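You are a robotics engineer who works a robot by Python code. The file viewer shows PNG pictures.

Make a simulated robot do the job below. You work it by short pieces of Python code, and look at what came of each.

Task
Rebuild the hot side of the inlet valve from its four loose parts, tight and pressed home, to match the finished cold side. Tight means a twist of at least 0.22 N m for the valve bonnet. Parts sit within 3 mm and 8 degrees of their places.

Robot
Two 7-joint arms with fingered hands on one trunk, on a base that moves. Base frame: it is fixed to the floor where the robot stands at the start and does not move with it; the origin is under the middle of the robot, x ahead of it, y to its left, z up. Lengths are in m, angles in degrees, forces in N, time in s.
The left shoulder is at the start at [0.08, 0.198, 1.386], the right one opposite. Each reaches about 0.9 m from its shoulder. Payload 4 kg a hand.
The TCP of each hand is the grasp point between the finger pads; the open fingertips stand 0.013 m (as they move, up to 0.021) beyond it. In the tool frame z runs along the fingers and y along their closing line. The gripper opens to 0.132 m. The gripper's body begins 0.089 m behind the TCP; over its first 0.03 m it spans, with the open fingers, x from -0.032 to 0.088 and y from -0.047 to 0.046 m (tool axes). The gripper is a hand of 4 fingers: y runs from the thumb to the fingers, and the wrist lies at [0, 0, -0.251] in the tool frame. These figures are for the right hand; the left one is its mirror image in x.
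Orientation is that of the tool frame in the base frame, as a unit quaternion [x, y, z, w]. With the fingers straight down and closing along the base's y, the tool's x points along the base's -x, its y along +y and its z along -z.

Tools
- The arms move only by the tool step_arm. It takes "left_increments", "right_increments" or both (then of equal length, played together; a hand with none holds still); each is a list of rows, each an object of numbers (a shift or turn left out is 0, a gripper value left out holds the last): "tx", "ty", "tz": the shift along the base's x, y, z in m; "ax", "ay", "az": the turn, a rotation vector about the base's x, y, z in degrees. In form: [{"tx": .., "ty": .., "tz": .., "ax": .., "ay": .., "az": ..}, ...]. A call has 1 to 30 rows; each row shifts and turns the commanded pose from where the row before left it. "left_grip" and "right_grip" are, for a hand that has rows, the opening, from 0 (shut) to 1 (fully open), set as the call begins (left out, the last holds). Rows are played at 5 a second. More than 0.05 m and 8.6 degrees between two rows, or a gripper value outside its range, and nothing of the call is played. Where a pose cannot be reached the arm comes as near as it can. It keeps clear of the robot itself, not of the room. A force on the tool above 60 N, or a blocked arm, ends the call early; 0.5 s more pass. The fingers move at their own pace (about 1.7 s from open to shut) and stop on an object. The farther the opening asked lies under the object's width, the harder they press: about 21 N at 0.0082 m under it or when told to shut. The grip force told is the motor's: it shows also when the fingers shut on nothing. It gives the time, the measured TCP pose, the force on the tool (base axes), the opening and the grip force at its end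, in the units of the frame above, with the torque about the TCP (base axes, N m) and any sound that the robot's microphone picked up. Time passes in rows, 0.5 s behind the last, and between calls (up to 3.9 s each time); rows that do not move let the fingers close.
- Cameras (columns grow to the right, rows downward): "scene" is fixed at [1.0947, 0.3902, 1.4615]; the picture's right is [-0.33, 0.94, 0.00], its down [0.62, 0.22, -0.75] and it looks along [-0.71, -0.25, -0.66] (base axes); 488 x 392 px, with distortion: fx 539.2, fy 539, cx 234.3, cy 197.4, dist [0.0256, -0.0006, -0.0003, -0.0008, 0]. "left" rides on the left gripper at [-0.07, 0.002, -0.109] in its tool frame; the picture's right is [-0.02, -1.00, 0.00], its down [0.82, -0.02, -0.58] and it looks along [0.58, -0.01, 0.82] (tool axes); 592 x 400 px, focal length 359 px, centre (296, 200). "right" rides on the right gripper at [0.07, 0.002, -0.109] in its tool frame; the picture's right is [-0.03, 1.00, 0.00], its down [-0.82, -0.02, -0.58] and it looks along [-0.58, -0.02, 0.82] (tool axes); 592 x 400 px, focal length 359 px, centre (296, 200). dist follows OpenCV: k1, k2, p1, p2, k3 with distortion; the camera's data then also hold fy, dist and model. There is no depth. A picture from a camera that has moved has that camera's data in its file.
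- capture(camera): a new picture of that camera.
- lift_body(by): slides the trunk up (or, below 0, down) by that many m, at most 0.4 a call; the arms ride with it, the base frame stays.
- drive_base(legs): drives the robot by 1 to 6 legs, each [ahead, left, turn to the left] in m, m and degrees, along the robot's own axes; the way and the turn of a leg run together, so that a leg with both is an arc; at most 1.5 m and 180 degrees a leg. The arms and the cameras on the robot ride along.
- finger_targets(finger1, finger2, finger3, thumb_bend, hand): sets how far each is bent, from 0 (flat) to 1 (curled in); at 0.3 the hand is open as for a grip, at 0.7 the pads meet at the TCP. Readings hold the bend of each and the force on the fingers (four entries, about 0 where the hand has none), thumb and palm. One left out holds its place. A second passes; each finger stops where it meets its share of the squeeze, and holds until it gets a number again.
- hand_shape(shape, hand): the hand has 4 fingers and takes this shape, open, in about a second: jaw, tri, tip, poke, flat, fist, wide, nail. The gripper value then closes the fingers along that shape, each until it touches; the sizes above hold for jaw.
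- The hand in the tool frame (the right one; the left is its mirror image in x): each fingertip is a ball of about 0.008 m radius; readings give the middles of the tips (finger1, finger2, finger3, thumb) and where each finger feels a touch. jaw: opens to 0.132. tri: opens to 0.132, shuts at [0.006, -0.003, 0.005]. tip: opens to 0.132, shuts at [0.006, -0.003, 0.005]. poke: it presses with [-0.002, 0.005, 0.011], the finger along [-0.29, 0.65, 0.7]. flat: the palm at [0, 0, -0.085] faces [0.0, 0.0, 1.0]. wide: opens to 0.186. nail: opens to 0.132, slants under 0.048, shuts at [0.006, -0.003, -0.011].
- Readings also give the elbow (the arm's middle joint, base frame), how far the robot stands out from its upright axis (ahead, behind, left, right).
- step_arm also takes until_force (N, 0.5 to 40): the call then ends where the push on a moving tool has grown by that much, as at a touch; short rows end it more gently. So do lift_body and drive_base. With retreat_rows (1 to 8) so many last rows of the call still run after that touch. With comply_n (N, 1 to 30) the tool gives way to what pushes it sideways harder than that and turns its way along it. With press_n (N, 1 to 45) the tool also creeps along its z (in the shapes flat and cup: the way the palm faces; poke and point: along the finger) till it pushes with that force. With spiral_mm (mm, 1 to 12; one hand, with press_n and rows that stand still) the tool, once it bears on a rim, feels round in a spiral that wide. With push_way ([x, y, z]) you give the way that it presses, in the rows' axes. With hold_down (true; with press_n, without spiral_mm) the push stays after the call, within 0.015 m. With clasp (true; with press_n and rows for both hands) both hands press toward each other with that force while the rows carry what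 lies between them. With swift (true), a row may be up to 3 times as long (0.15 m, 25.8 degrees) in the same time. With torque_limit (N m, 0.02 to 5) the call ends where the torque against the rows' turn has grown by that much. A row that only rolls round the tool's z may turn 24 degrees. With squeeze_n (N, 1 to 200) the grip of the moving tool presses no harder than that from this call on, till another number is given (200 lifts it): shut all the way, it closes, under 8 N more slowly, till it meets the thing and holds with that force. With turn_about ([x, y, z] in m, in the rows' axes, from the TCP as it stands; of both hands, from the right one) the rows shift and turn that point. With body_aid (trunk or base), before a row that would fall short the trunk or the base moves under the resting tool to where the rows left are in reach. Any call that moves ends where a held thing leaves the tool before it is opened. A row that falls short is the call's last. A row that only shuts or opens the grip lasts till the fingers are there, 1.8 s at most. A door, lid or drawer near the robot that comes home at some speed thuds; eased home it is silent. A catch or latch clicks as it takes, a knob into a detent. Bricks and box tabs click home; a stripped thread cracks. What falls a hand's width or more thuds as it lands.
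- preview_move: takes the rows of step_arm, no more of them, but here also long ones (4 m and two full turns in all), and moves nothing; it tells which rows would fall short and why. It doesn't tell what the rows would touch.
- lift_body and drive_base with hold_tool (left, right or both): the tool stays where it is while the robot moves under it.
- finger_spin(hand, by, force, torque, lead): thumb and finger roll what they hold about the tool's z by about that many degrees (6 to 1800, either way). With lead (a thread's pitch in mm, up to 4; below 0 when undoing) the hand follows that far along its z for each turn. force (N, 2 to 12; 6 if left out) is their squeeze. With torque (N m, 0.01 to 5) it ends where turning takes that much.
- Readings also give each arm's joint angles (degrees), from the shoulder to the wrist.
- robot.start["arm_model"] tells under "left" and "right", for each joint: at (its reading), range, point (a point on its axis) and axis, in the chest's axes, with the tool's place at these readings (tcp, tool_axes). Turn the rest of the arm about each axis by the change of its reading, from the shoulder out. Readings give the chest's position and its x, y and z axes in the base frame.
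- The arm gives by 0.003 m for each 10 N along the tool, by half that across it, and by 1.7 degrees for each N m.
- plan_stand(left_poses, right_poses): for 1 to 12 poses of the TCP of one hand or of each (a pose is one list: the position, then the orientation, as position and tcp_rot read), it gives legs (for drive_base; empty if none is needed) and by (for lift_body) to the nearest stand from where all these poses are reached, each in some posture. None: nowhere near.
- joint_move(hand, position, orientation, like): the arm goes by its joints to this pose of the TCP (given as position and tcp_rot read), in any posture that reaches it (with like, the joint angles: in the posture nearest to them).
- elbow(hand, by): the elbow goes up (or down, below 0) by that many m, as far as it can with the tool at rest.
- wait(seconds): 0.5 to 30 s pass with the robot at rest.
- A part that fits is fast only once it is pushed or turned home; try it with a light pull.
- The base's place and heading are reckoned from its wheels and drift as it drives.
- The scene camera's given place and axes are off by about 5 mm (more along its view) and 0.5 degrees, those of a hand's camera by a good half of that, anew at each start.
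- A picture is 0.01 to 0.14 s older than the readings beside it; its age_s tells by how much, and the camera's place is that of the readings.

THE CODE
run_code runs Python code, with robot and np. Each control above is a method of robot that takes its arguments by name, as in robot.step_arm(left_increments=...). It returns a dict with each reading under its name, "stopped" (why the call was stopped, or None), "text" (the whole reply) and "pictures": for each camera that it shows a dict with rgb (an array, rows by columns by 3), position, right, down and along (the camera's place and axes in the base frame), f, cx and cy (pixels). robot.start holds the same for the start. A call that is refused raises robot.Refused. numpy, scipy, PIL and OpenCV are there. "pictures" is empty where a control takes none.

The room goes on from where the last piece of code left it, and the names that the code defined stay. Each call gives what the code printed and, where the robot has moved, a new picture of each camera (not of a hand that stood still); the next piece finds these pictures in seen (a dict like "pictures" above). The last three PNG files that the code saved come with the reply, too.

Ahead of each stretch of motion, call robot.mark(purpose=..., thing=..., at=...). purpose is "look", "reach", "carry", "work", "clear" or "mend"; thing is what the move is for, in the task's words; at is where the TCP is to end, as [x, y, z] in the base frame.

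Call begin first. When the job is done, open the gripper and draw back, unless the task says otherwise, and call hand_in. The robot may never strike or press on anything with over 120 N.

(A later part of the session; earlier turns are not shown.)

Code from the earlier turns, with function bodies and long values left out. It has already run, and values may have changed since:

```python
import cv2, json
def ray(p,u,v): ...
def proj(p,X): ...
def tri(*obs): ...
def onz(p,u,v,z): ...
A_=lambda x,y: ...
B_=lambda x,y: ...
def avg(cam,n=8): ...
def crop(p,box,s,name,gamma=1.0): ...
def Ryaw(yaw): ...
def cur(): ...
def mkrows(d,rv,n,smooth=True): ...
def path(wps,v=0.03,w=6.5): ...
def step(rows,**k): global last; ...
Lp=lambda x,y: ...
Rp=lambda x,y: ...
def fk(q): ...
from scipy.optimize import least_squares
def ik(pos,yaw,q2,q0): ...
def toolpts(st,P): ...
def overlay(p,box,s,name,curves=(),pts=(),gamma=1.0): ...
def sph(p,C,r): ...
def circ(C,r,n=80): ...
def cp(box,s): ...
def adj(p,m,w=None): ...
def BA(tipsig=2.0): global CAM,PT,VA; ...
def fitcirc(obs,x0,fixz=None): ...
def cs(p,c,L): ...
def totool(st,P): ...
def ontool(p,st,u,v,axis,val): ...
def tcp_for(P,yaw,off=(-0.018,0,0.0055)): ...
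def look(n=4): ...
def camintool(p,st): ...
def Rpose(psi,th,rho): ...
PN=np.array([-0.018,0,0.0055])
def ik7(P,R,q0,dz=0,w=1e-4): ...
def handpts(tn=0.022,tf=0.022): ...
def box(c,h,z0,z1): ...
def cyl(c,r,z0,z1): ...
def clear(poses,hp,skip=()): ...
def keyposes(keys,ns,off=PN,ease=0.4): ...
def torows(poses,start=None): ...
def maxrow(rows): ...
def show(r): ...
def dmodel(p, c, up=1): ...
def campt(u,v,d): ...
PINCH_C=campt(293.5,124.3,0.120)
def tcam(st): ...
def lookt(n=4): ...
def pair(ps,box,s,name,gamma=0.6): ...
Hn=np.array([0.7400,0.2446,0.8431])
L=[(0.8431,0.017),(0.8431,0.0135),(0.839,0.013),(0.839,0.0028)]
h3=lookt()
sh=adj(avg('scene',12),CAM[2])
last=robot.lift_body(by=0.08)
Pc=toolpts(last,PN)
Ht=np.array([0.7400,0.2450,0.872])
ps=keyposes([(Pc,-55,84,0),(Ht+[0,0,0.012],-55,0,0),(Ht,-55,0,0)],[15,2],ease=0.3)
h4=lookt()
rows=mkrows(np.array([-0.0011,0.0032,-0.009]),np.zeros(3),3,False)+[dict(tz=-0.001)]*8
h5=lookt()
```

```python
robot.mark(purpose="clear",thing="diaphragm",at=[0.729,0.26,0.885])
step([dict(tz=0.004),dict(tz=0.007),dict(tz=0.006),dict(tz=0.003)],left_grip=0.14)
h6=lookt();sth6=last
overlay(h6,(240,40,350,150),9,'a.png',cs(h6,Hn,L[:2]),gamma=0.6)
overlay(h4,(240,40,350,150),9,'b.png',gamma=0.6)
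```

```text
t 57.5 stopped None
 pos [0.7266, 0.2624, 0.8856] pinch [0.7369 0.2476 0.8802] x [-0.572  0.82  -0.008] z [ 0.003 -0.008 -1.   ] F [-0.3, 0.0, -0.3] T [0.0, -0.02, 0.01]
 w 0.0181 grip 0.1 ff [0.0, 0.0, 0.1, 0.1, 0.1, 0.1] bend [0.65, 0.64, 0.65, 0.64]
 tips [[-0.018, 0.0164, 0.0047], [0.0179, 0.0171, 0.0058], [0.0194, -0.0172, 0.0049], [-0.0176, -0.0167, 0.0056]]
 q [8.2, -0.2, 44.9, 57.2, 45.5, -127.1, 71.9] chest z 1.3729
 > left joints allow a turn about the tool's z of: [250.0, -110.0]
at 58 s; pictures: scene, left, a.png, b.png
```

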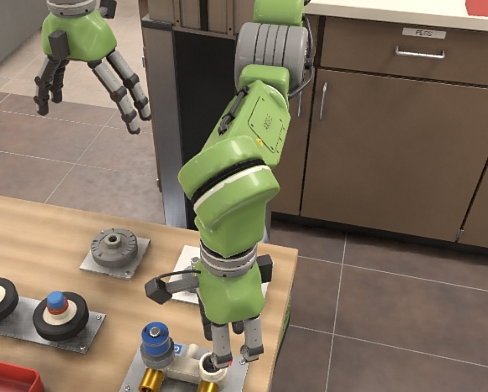

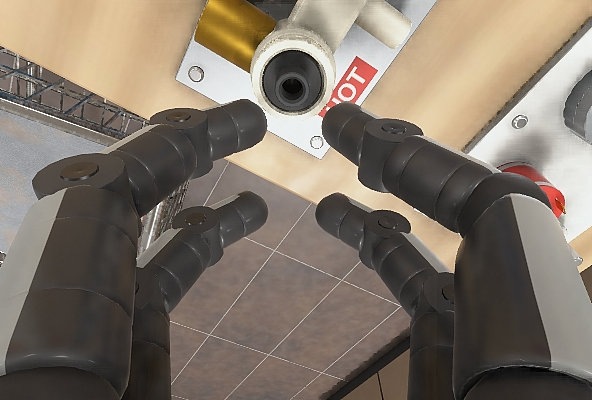

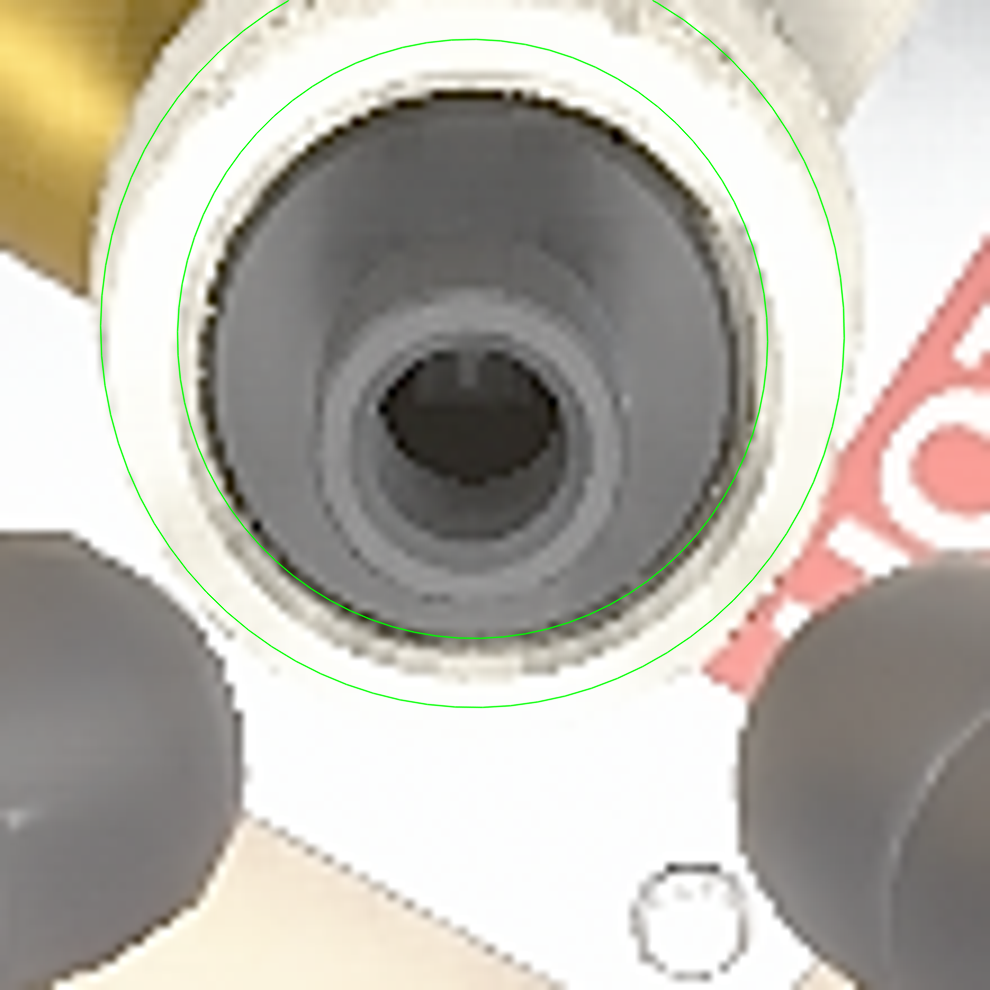

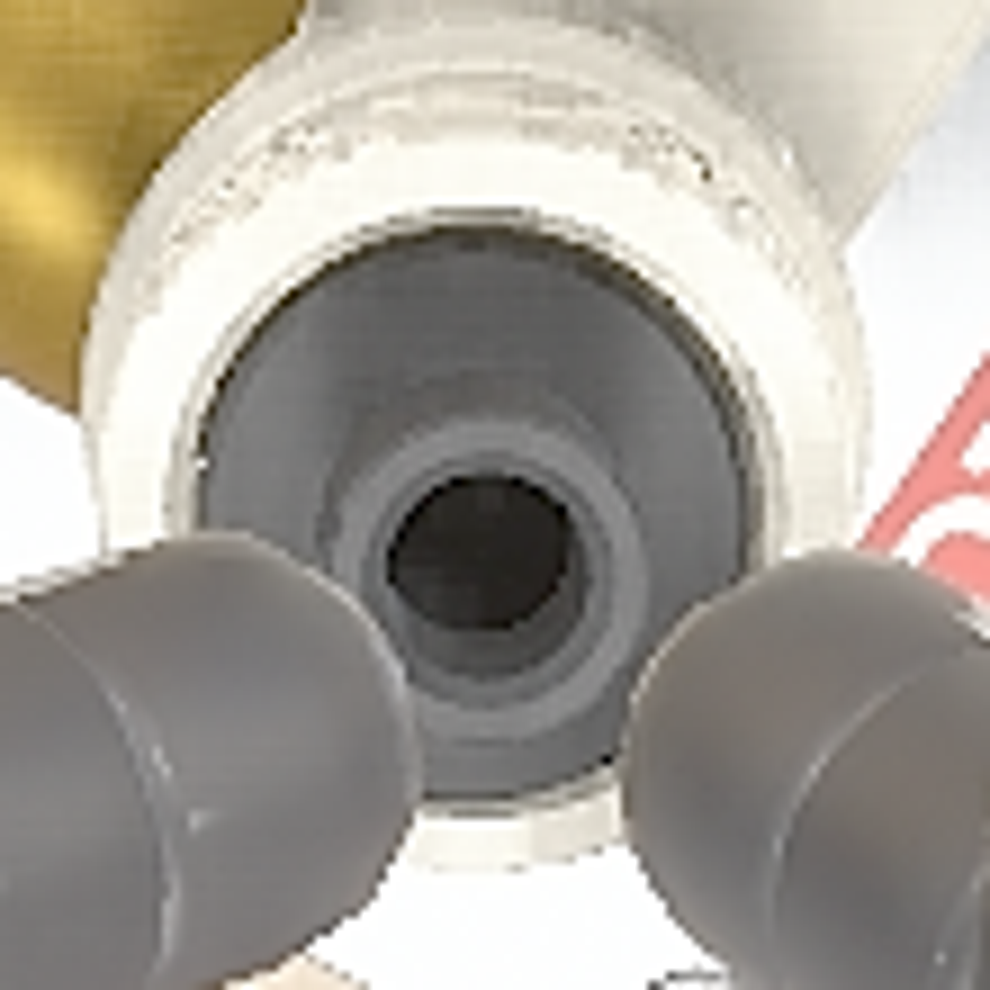

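```python
PL=np.array([0.5388,0.2323,0.8285])
t=tcp_for(PL,-55)
robot.mark(purpose="reach",thing="plunger",at=[float(x) for x in t])
Pc=toolpts(last,PN)
def spline(pts,n,ease=0.6):
    from scipy.interpolate import PchipInterpolator
    pts=np.array(pts,float);d=np.r_[0,np.cumsum(np.linalg.norm(np.diff(pts[:,:3],axis=0),axis=1))];d/=d[-1]
    s=np.linspace(0,1,n+1)[1:];s=(1-ease)*s+ease*(3*s**2-2*s**3)
    return PchipInterpolator(d,pts)(s)
def sposes(pts,n,off=PN,ease=0.6):
    out=[]
    for x in spline(pts,n,ease):
        R=Ryaw(x[3]);out.append((x[:3]-R.apply(off),R))
    return out
ps=sposes([[*Pc,-55],[0.65,0.24,0.878,-55],[0.56,0.234,0.866,-55],[*PL[:2],0.848,-55],[*PL,-55]],18)
print(maxrow(torows(ps)),clear(ps,handpts(0.017,0.017)),robot.preview_move(left_increments=torows(ps))['text'].split('\n')[0])
step(torows(ps))
p1=lookt();stp1=last;sp=adj(avg('scene',12),CAM[2])
Lp_=[(0.8354,0.0033),(0.8285,0.0033),(0.811,0.0033),(0.811,0.0075)]
overlay(p1,(235,65,355,165),9,'a.png',cs(p1,PL,Lp_),pts=[(293.5,124.3)],gamma=1.3)
overlay(sp,(215,225,285,290),14,'b.png',gamma=0.8)
```

```text
(np.float64(0.016954741310358734), np.float64(0.5023911332615536)) [(0.005, 'plg', 17, [-0.018, 0.017, 0.006]), (0.009, 'coil', 17, [-0.018, 0.031, -0.01]), (0.0142, 'tray', 17, [-0.018, 0.017, 0.006]), (0.0182, 'table', 17, [-0.018, 0.017, 0.006])] every row is in reach
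t 62.2 stopped None
 pos [0.5303, 0.2467, 0.8355] pinch [0.5406 0.232  0.83  ] x [-0.573  0.819  0.   ] z [ 0.  0. -1.] F [-0.5, 0.6, 0.4] T [-0.03, -0.03, -0.02]
 w 0.0181 grip 0.1 ff [0.0, 0.1, 0.1, 0.1, 0.0, 0.1] bend [0.65, 0.64, 0.65, 0.64]
 tips [[-0.018, 0.0164, 0.0047], [0.0179, 0.0171, 0.0058], [0.0194, -0.0172, 0.0049], [-0.0176, -0.0167, 0.0056]]
 q [10.9, -38.2, 43.2, 93.5, 41.9, -122.0, 66.0] chest z 1.373
 > left joints allow a turn about the tool's z of: [240.0, -40.0]
at 62 s; pictures: scene, left, a.png, b.png
```

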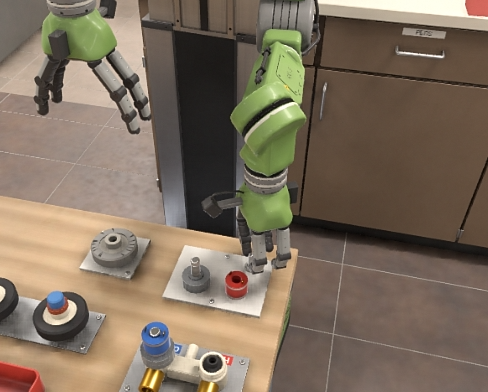

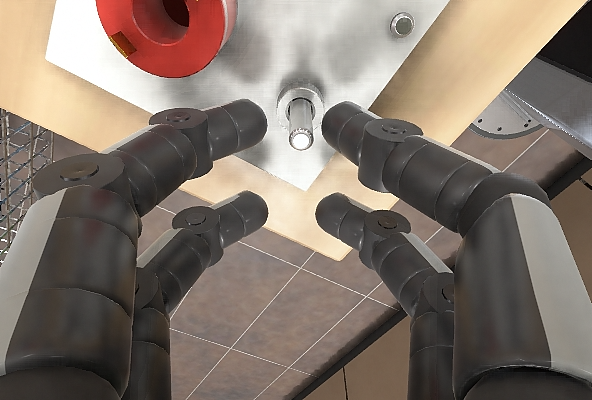

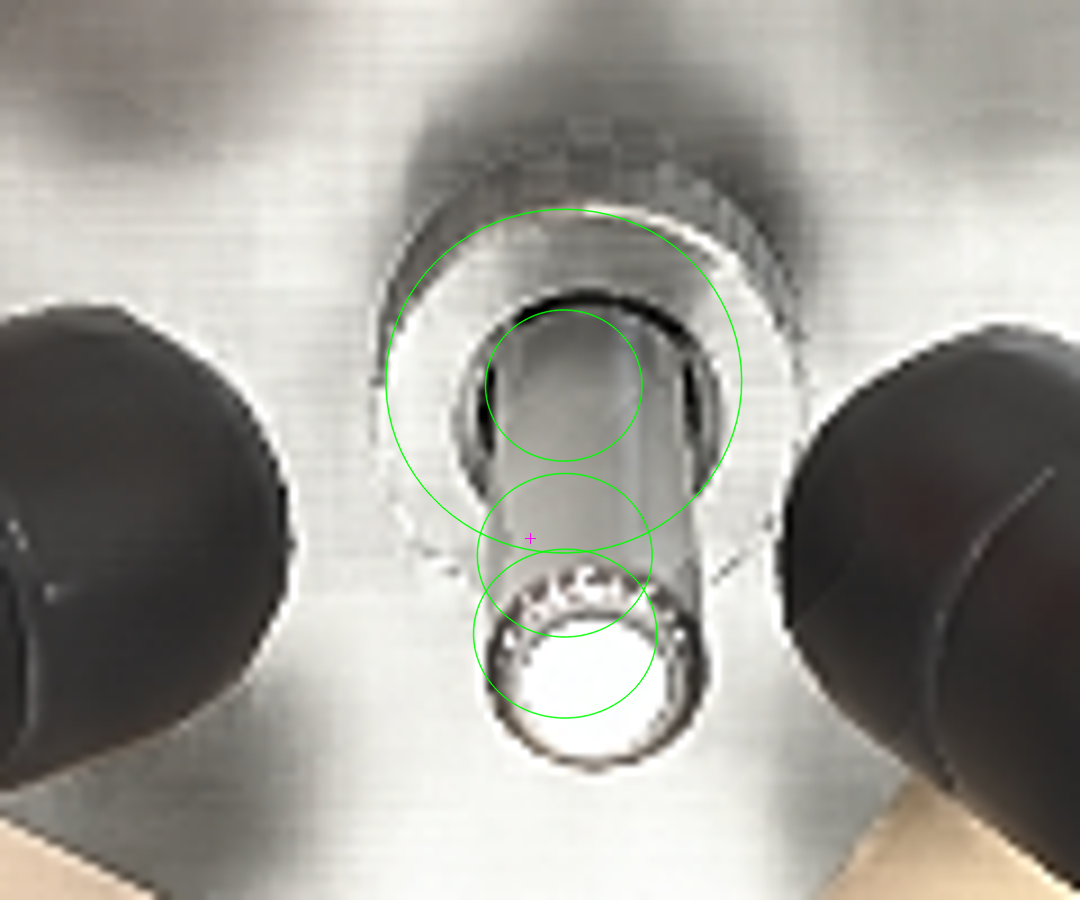

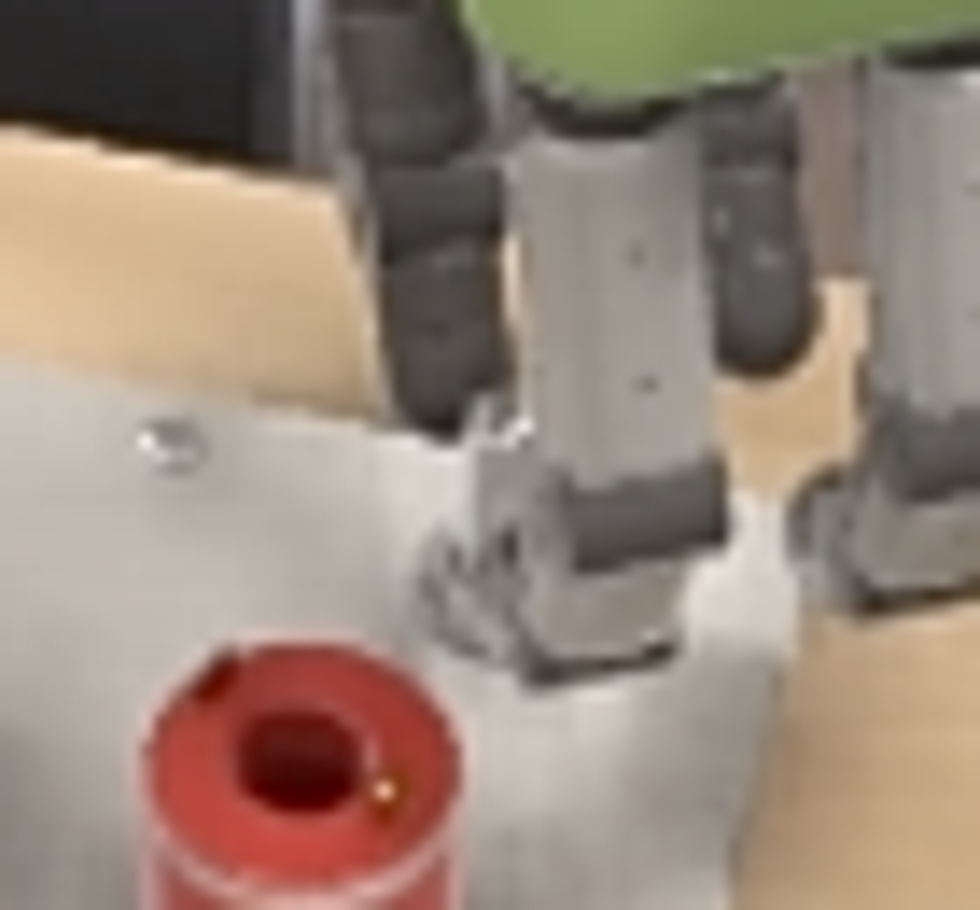

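```python
crop(p1,(380,5,425,45),14,'a.png');crop(p1,(285,170,330,205),14,'b.png');crop(p1,(30,40,70,75),14,'c.png')
```

```text
at 62 s; pictures: a.png, b.png, c.png
```

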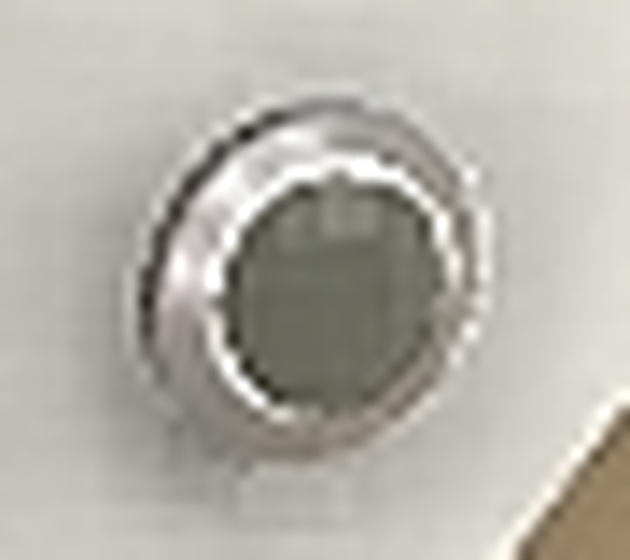

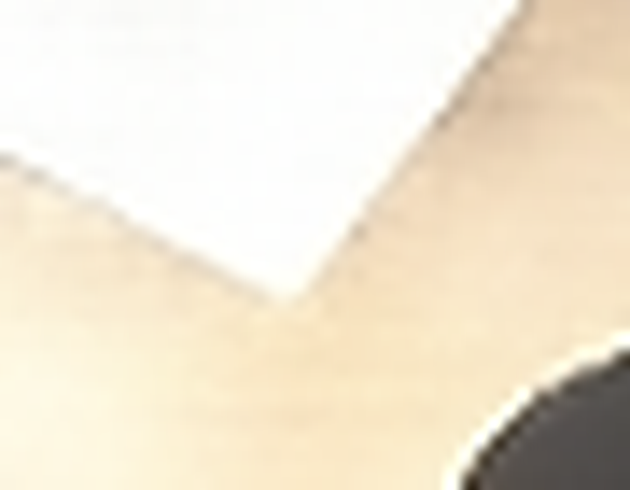

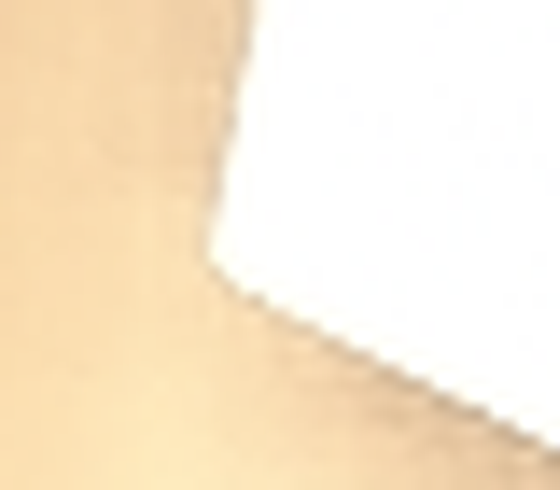

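```python
def pnp(p,obs,sr=0.25):
    def f(x):
        q=adj(p,np.r_[x[:3]*1e-3,np.radians(x[3:])])
        return np.r_[np.concatenate([(proj(q,P)[0]-uv)/0.6 for P,uv in obs]),x[:3]/3,x[3:]/sr]
    s=least_squares(f,np.zeros(6));q=adj(p,np.r_[s.x[:3]*1e-3,np.radians(s.x[3:])])
    print('pnp',s.x.round(2),'res',(s.fun[:-6]*0.6).round(1));return q
def pinch_of(q,pc=None): return q['position']+np.stack([q['right'],q['down'],q['along']],1)@(PINCH_C if pc is None else pc)
q=pnp(p1,[(PT['sA'],cp((380,5),14)(328,290)),(PT['c3'],cp((285,170),14)(290,308)),(PT['c4'],cp((30,40),14)(203,275)),(PT['plg'],cp((235,65),9)(596,683))])
pc=pinch_of(q,campt(294.3,124.6,0.120));print(pc,PT['plg'],onz(q,*cp((235,65),9)(596,683),0.8354),onz(q,*cp((235,65),9)(588,410),0.811))
Lp_=[(0.8354,0.004),(0.811,0.004),(0.811,0.009),(0.804,0.009)]
overlay(q,(235,65,355,165),9,'a.png',cs(q,PT['plg'],Lp_),pts=[(294.3,124.6)],gamma=1.3)
print(cur()[1].inv().apply(PT['plg']-pc))
```

```text
pnp [-1.14 -2.47  1.85 -0.28 -0.04  0.07] res [-0.2 -0.  -0.2  0.9  0.2 -0.1  0.2 -0.6]
[0.5416 0.2322 0.8274] [0.5388 0.2323 0.8354] [0.5388 0.2325 0.8354] [0.5391 0.2322 0.811 ]
[ 0.0016 -0.0022 -0.0081]
at 62 s; pictures: a.png
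```

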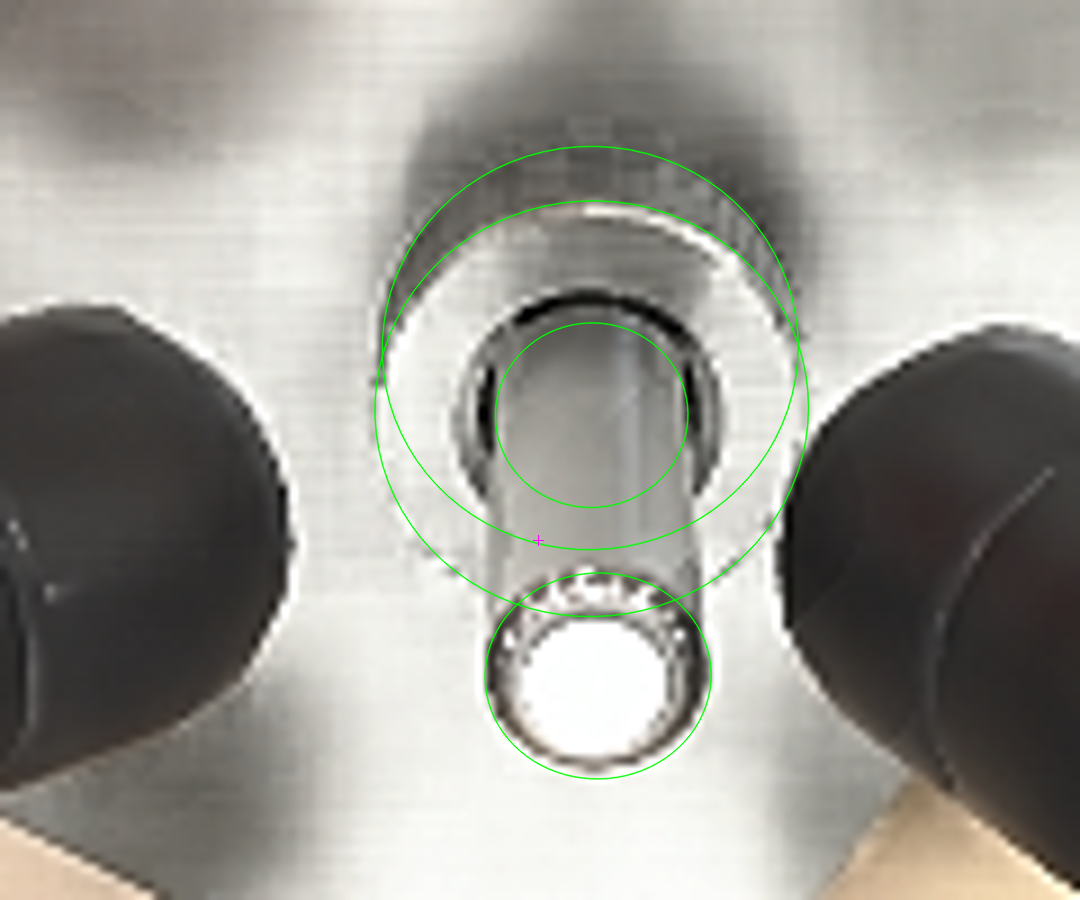

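```python
step([dict(tx=-0.0027,ty=0.0001)])
p2=lookt()
top=onz(p2,301,140,0.83)
overlay(p2,(235,65,355,165),9,'a.png',cs(p2,toolpts(last,PN),[(toolpts(last,PN)[2]+0.008,0.004),(toolpts(last,PN)[2]-0.0164,0.009)]),pts=[(294.3,124.6)],gamma=1.3)
```

```text
t 62.7 stopped None
 pos [0.5284, 0.2461, 0.8346] pinch [0.5387 0.2313 0.8291] x [-0.571  0.821  0.003] z [-0.001  0.003 -1.   ] F [0.3, -0.3, 0.8] T [0.02, -0.01, 0.02]
 w 0.0181 grip 0.0 ff [0.0, 0.0, 0.0, 0.0, 0.1, 0.1] bend [0.65, 0.64, 0.65, 0.64]
 tips [[-0.018, 0.0164, 0.0047], [0.0179, 0.0171, 0.0058], [0.0194, -0.0172, 0.0049], [-0.0176, -0.0167, 0.0056]]
 q [10.8, -38.6, 43.1, 93.8, 41.8, -121.7, 66.0] chest z 1.373
 > left joints allow a turn about the tool's z of: [240.0, -40.0]
at 63 s; pictures: scene, a.png
```

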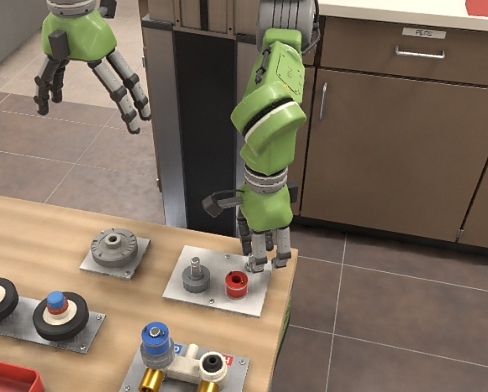

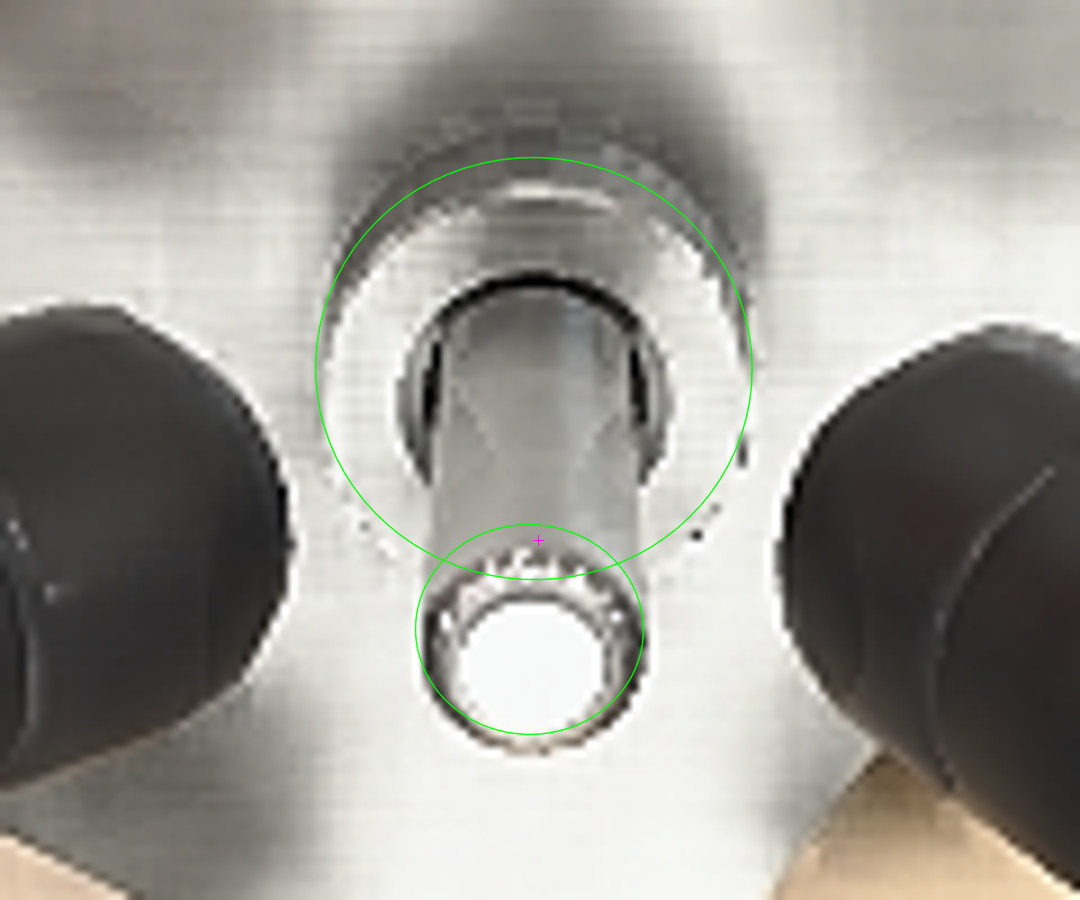

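```python
step([dict(tx=-0.0004,ty=0.0006)]+[dict()]*9,left_grip=0.0,squeeze_n=3)
p3=lookt()
pair([p2,p3],(235,80,355,160),7,'a.png',1.2)
```

```text
t 65.7 stopped None
 pos [0.5259, 0.2493, 0.8343] pinch [0.5362 0.2345 0.8288] x [-0.571  0.821  0.003] z [-0.001  0.003 -1.   ] F [-0.4, 0.1, -0.4] T [-0.02, 0.01, -0.03]
 w 0.0034 grip 3.2 ff [2.9, 0.0, 0.1, 0.0, 2.7, 0.0] bend [0.69, 0.71, 0.7, 0.68]
 tips [[-0.0176, 0.0096, 0.0054], [0.0181, 0.005, 0.005], [0.0176, -0.0074, 0.0046], [-0.0177, -0.0114, 0.0047]]
 q [11.2, -38.8, 43.1, 94.1, 41.8, -121.8, 65.6] chest z 1.373
 > left_mean force: [0.14, 0.14, -0.06]
 > left_touch: [[-0.0184, 0.0032, 0.0046], -, -, [-0.0191, -0.0037, 0.0049]]
 > left joints allow a turn about the tool's z of: [240.0, -30.0]
at 66 s; pictures: scene, left, a.png
```

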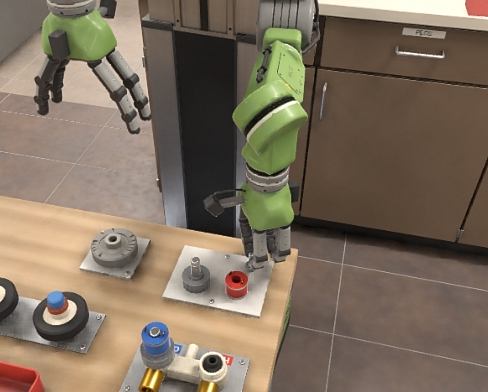

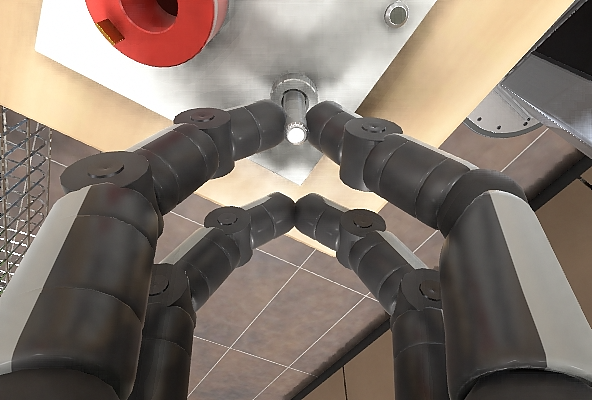

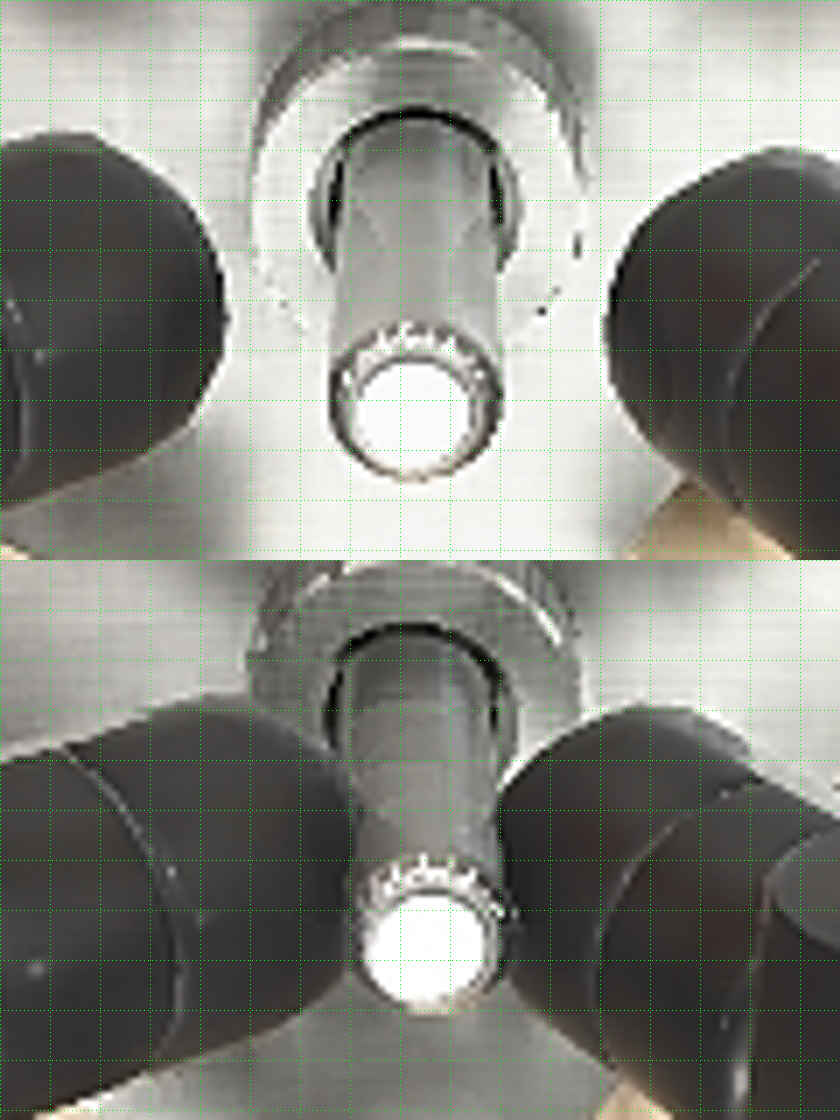

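```python
robot.mark(purpose="carry",thing="plunger",at=[0.729,0.26,0.871])
step([dict(tz=0.003),dict(tz=0.005),dict(tz=0.004)],squeeze_n=2)
p4=lookt()
pair([p3,p4],(235,70,355,150),7,'a.png',1.0)
```

```text
t 66.6 stopped None
 pos [0.528, 0.2481, 0.8449] pinch [0.5383 0.2333 0.8394] x [-0.571  0.821  0.002] z [ 0.002  0.004 -1.   ] F [-0.3, -0.1, -0.2] T [0.03, 0.03, -0.02]
 w 0.0029 grip 2.4 ff [2.4, 0.0, 0.1, 0.0, 2.3, 0.0] bend [0.69, 0.71, 0.7, 0.68]
 tips [[-0.0182, 0.0097, 0.0057], [0.0184, 0.0066, 0.0049], [0.0176, -0.0074, 0.0046], [-0.0184, -0.0096, 0.0045]]
 q [11.3, -38.0, 41.9, 96.9, 44.1, -125.5, 67.7] chest z 1.373
 > left_touch: [[-0.0187, 0.0041, 0.0047], -, -, [-0.0191, -0.0039, 0.006]]
 > left joints allow a turn about the tool's z of: [240.0, -20.0]
at 67 s; pictures: scene, left, a.png
```

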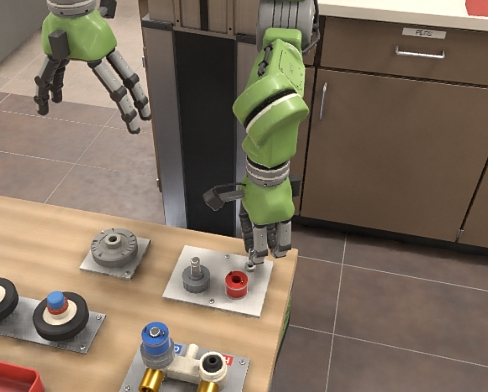

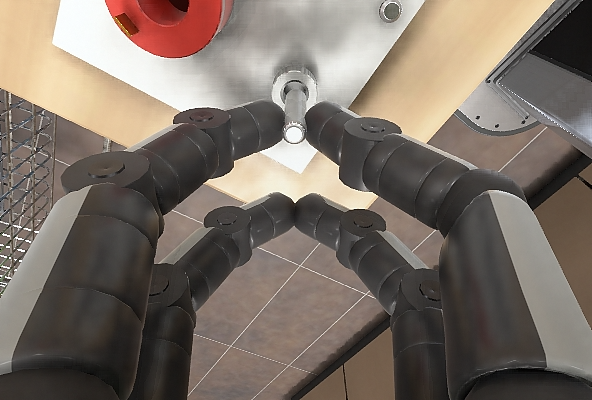

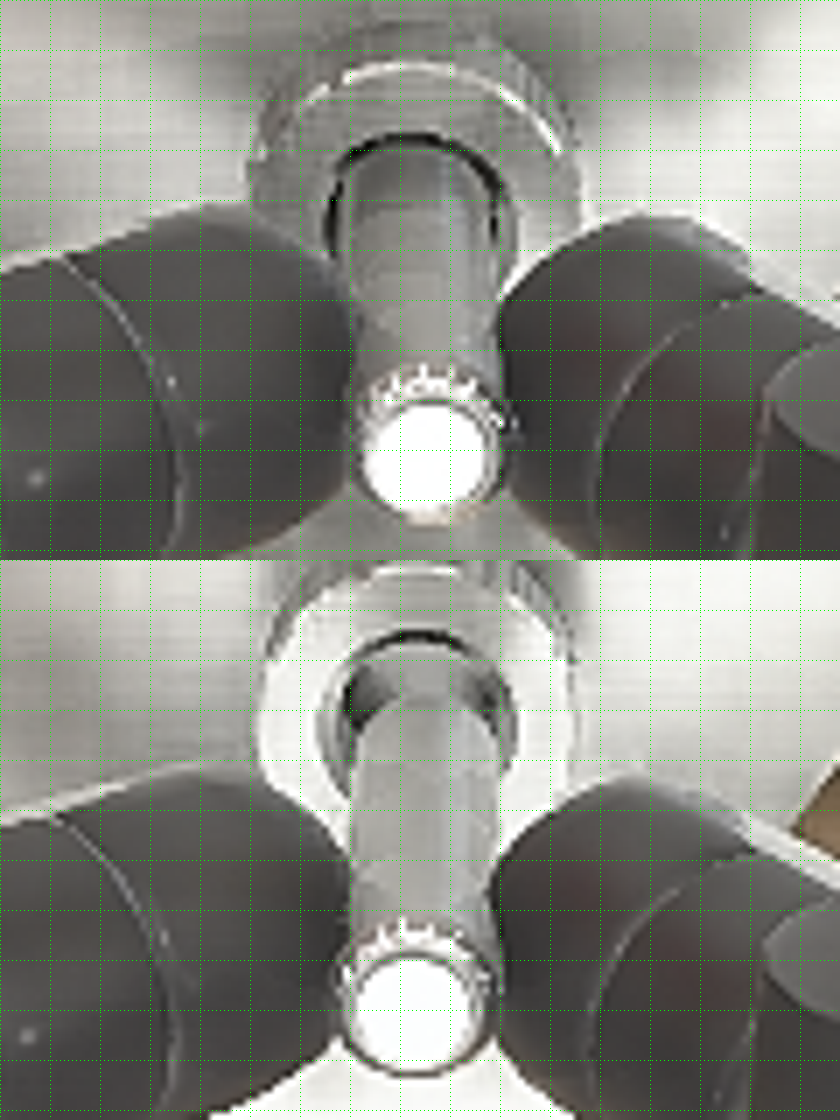

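```python
last=robot.wait(seconds=1.0);show(last)
p5=lookt()
pair([p4,p5],(260,75,330,150),8,'a.png',1.0)
def shift(a,b,box):
    A=cv2.cvtColor(a['rgb'],cv2.COLOR_RGB2GRAY).astype(np.float32);B=cv2.cvtColor(b['rgb'],cv2.COLOR_RGB2GRAY).astype(np.float32)
    x0,y0,x1,y1=box;T=cv2.resize(A[y0:y1,x0:x1],None,fx=8,fy=8,interpolation=cv2.INTER_CUBIC);I=cv2.resize(B[y0-6:y1+6,x0-6:x1+6],None,fx=8,fy=8,interpolation=cv2.INTER_CUBIC)
    m=cv2.matchTemplate(I,T,cv2.TM_CCOEFF_NORMED);_,v,_,l=cv2.minMaxLoc(m);return (np.array(l)/8-6),round(v,3)
print(shift(p4,p5,(284,122,305,144)))
```

```text
t 67.6 stopped None
 pos [0.5282, 0.2482, 0.8447] pinch [0.5385 0.2334 0.8392] x [-0.571  0.821  0.003] z [-0.001  0.003 -1.   ] F [-0.1, -0.3, -0.3] T [0.02, 0.02, -0.04]
 w 0.0029 grip 2.5 ff [2.3, 0.1, 0.1, 0.1, 2.3, 0.1] bend [0.69, 0.71, 0.7, 0.68]
 tips [[-0.0182, 0.0097, 0.0057], [0.0184, 0.0066, 0.0049], [0.0176, -0.0074, 0.0046], [-0.0184, -0.0096, 0.0045]]
 q [11.3, -38.0, 41.9, 96.8, 44.1, -125.5, 67.7] chest z 1.373
 > left_mean force: [0.2, 0.14, -0.21]
 > left_touch: [[-0.0187, 0.0039, 0.0044], -, -, [-0.0188, -0.0037, 0.0048]]
(array([0.125, 0.   ]), 0.981)
at 68 s; pictures: scene, a.png
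```

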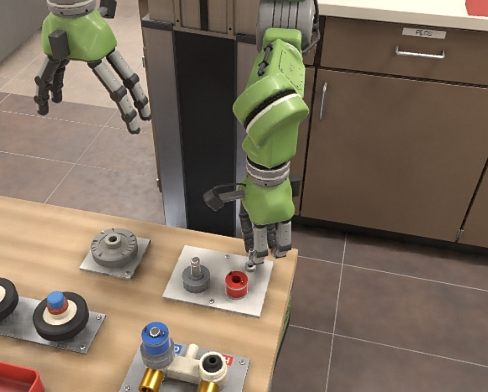

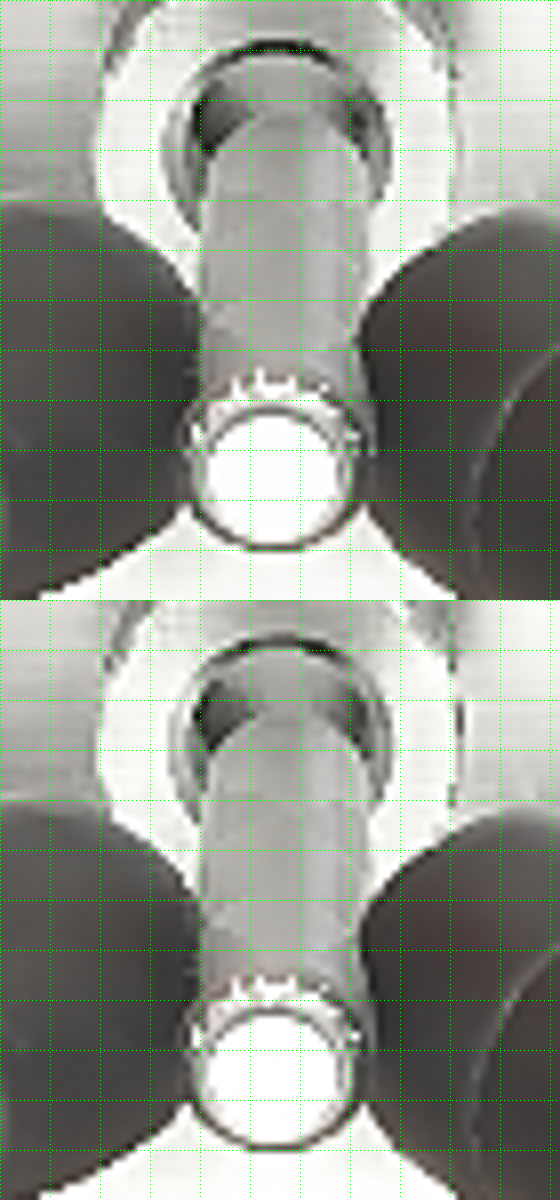

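```python
SK=np.array([0.7397,0.2455])
Pc=toolpts(last,PN)
ps=sposes([[*Pc,-55],[Pc[0]+0.003,Pc[1]+0.002,0.862,-55],[0.57,0.24,0.882,-55],[0.65,0.245,0.888,-55],[0.725,0.2455,0.886,-55],[*SK,0.881,-55]],20)
print(maxrow(torows(ps)),clear(ps,np.r_[handpts(0.01,0.007),[[-0.018,0,0.025,0.004]]],skip=('plg',)))
step(torows(ps))
p6=lookt();stp6=last
Pc=toolpts(last,PN);zb=Pc[2]-0.0234
overlay(p6,(245,50,345,155),9,'a.png',cs(p6,Pc,[(zb,0.004),(0.8515,0.0045),(0.8515,0.0068),(0.842,0.0125)]),gamma=0.6)
print(shift(p5,p6,(284,122,305,144)))
```

```text
(np.float64(0.015367629681715083), np.float64(0.2427873416001328)) [(0.0115, 'hot', 19, [-0.018, 0.0, 0.025]), (0.016, 'tray', 0, [-0.018, 0.0, 0.025]), (0.0171, 'coil', 0, [-0.018, 0.02, -0.004]), (0.02, 'table', 0, [-0.018, 0.0, 0.025])]
t 72.1 stopped None
 pos [0.7285, 0.2603, 0.8864] pinch [0.7388 0.2455 0.8809] x [-0.571  0.821  0.003] z [-0.001  0.003 -1.   ] F [0.9, -0.2, 0.3] T [-0.01, 0.0, 0.0]
 w 0.0029 grip 2.1 ff [2.3, 0.0, 0.0, 0.0, 2.3, 0.0] bend [0.69, 0.71, 0.7, 0.68]
 tips [[-0.0182, 0.0097, 0.0057], [0.0184, 0.0066, 0.0049], [0.0176, -0.0074, 0.0046], [-0.0184, -0.0096, 0.0045]]
 q [7.7, 1.8, 40.5, 60.8, 46.6, -129.5, 73.8] chest z 1.3733
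 > left_touch: [[-0.0189, 0.0052, 0.0043], -, -, [-0.0194, -0.003, 0.0047]]
 > left joints allow a turn about the tool's z of: [250.0, -100.0]
(array([ 0.   , -0.125]), 0.945)
at 72 s; pictures: scene, left, a.png
```

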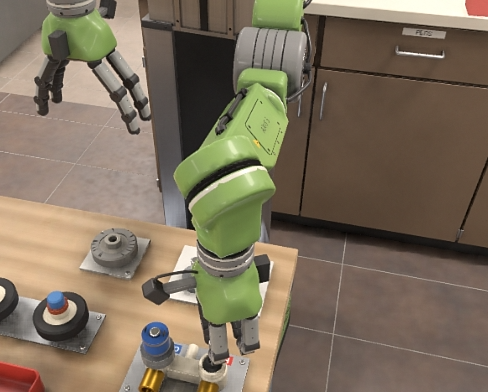

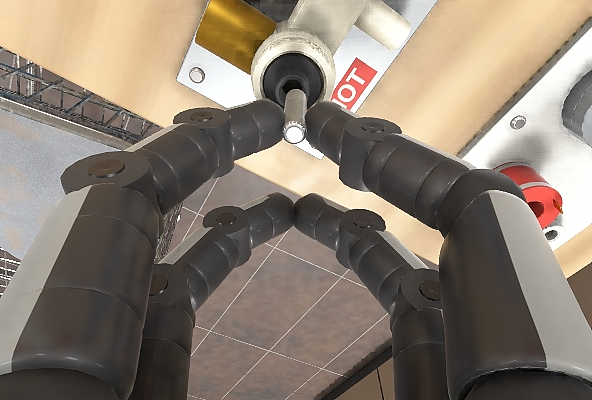

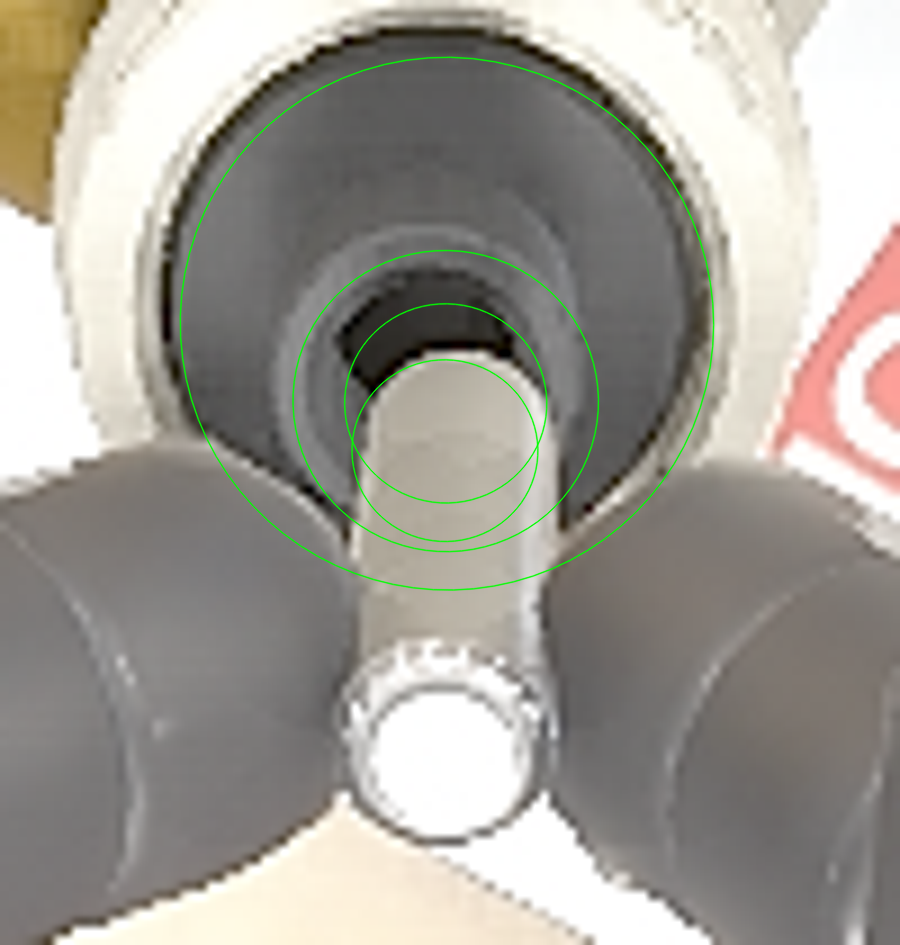

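```python
step([dict(tx=0.001,tz=-0.002),dict(tx=0.0005,ty=0.0001,tz=-0.002)])
p7=lookt();stp7=last
Pc=toolpts(last,PN);zb=Pc[2]-0.0234
overlay(p7,(245,50,345,155),9,'a.png',cs(p7,Pc,[(zb,0.004),(zb-0.002,0.0045),(zb-0.002,0.0068),(zb-0.0115,0.0125)]),gamma=0.6)
```

```text
t 72.8 stopped None
 pos [0.7306, 0.2608, 0.8826] pinch [0.7409 0.246  0.8771] x [-0.571  0.821  0.003] z [-0.001  0.003 -1.   ] F [0.4, 0.3, 0.0] T [0.02, 0.02, -0.02]
 w 0.0029 grip 2.3 ff [2.3, 0.0, 0.1, 0.0, 2.4, 0.1] bend [0.69, 0.71, 0.7, 0.68]
 tips [[-0.0182, 0.0097, 0.0057], [0.0184, 0.0066, 0.0049], [0.0176, -0.0074, 0.0046], [-0.0184, -0.0096, 0.0045]]
 q [7.8, 2.3, 39.7, 60.5, 45.9, -128.5, 73.1] chest z 1.3733
 > left_touch: [[-0.0183, 0.0039, 0.0045], -, -, [-0.0195, -0.004, 0.0045]]
 > left joints allow a turn about the tool's z of: [250.0, -100.0]
at 73 s; pictures: scene, left, a.png
```

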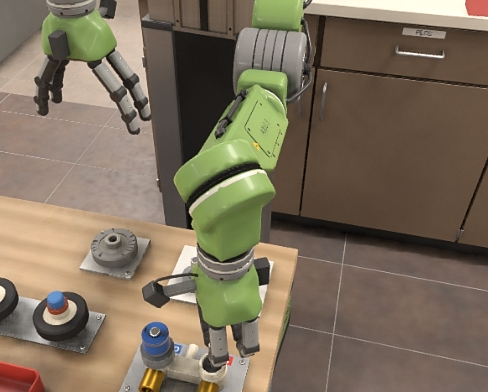

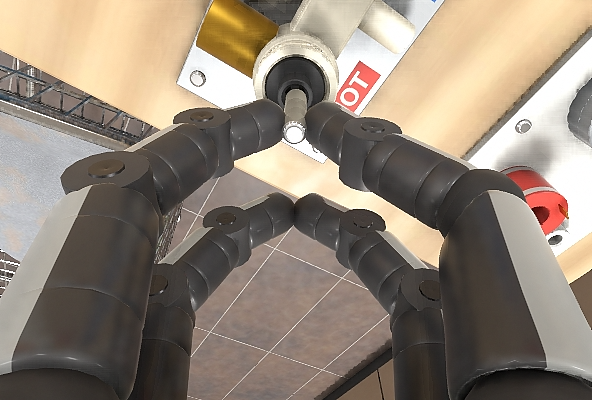

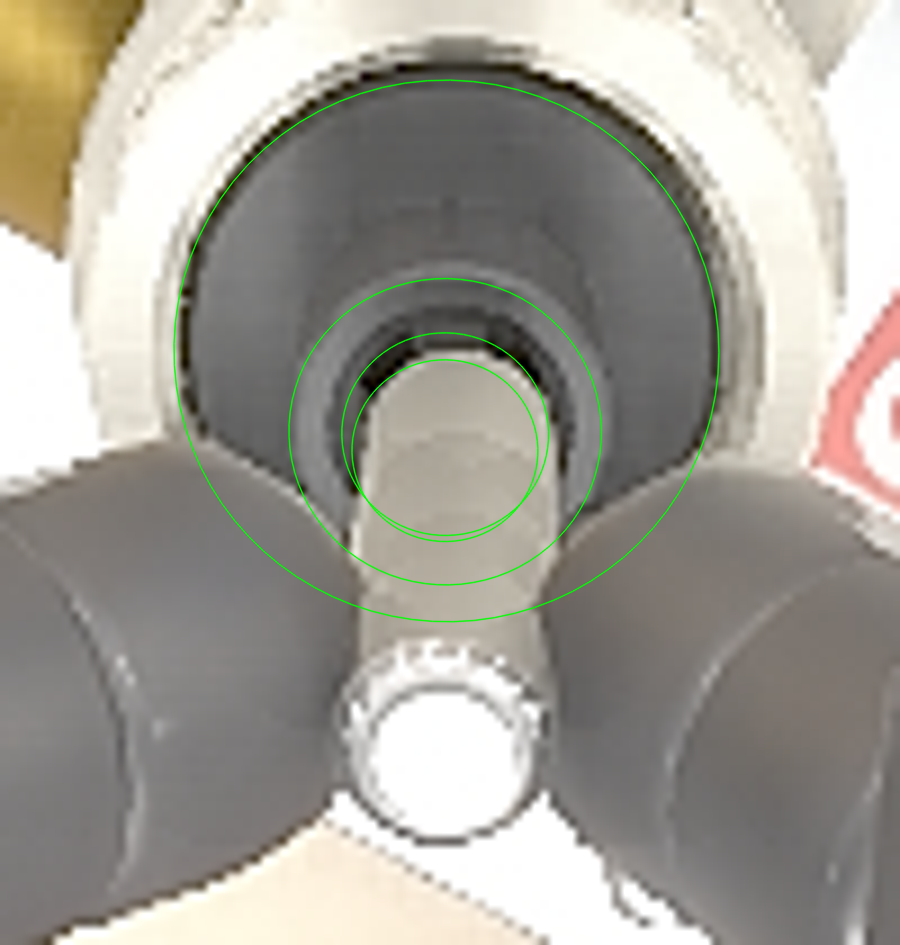

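```python
step([dict(tx=0.0002,ty=-0.0001,tz=-0.0015)]+[dict(tz=-0.0015)]*5+[dict(tz=-0.0008)]*5,until_force=2)
p8=lookt();stp8=last
pair([p7,p8],(245,55,345,155),5,'a.png',0.7);print(shift(p7,p8,(284,122,305,144)))
```

```text
t 75.3 stopped None
 pos [0.7301, 0.2614, 0.8706] pinch [0.7404 0.2467 0.8651] x [-0.573  0.819  0.   ] z [ 0.  0. -1.] F [0.1, 0.5, 1.5] T [-0.03, -0.04, -0.01]
 w 0.0029 grip 2.4 ff [2.4, 0.0, 0.0, 0.0, 2.5, 0.0] bend [0.69, 0.71, 0.7, 0.68]
 tips [[-0.0182, 0.0097, 0.0057], [0.0184, 0.0066, 0.0049], [0.0176, -0.0074, 0.0046], [-0.0184, -0.0096, 0.0045]]
 q [7.7, 2.9, 37.8, 60.1, 44.1, -125.5, 71.4] chest z 1.3734
 > left_touch: [[-0.0192, 0.004, 0.005], -, -, [-0.019, -0.0044, 0.0047]]
 > left joints allow a turn about the tool's z of: [250.0, -100.0]
(array([0.   , 0.375]), 0.892)
at 75 s; pictures: scene, left, a.png
```

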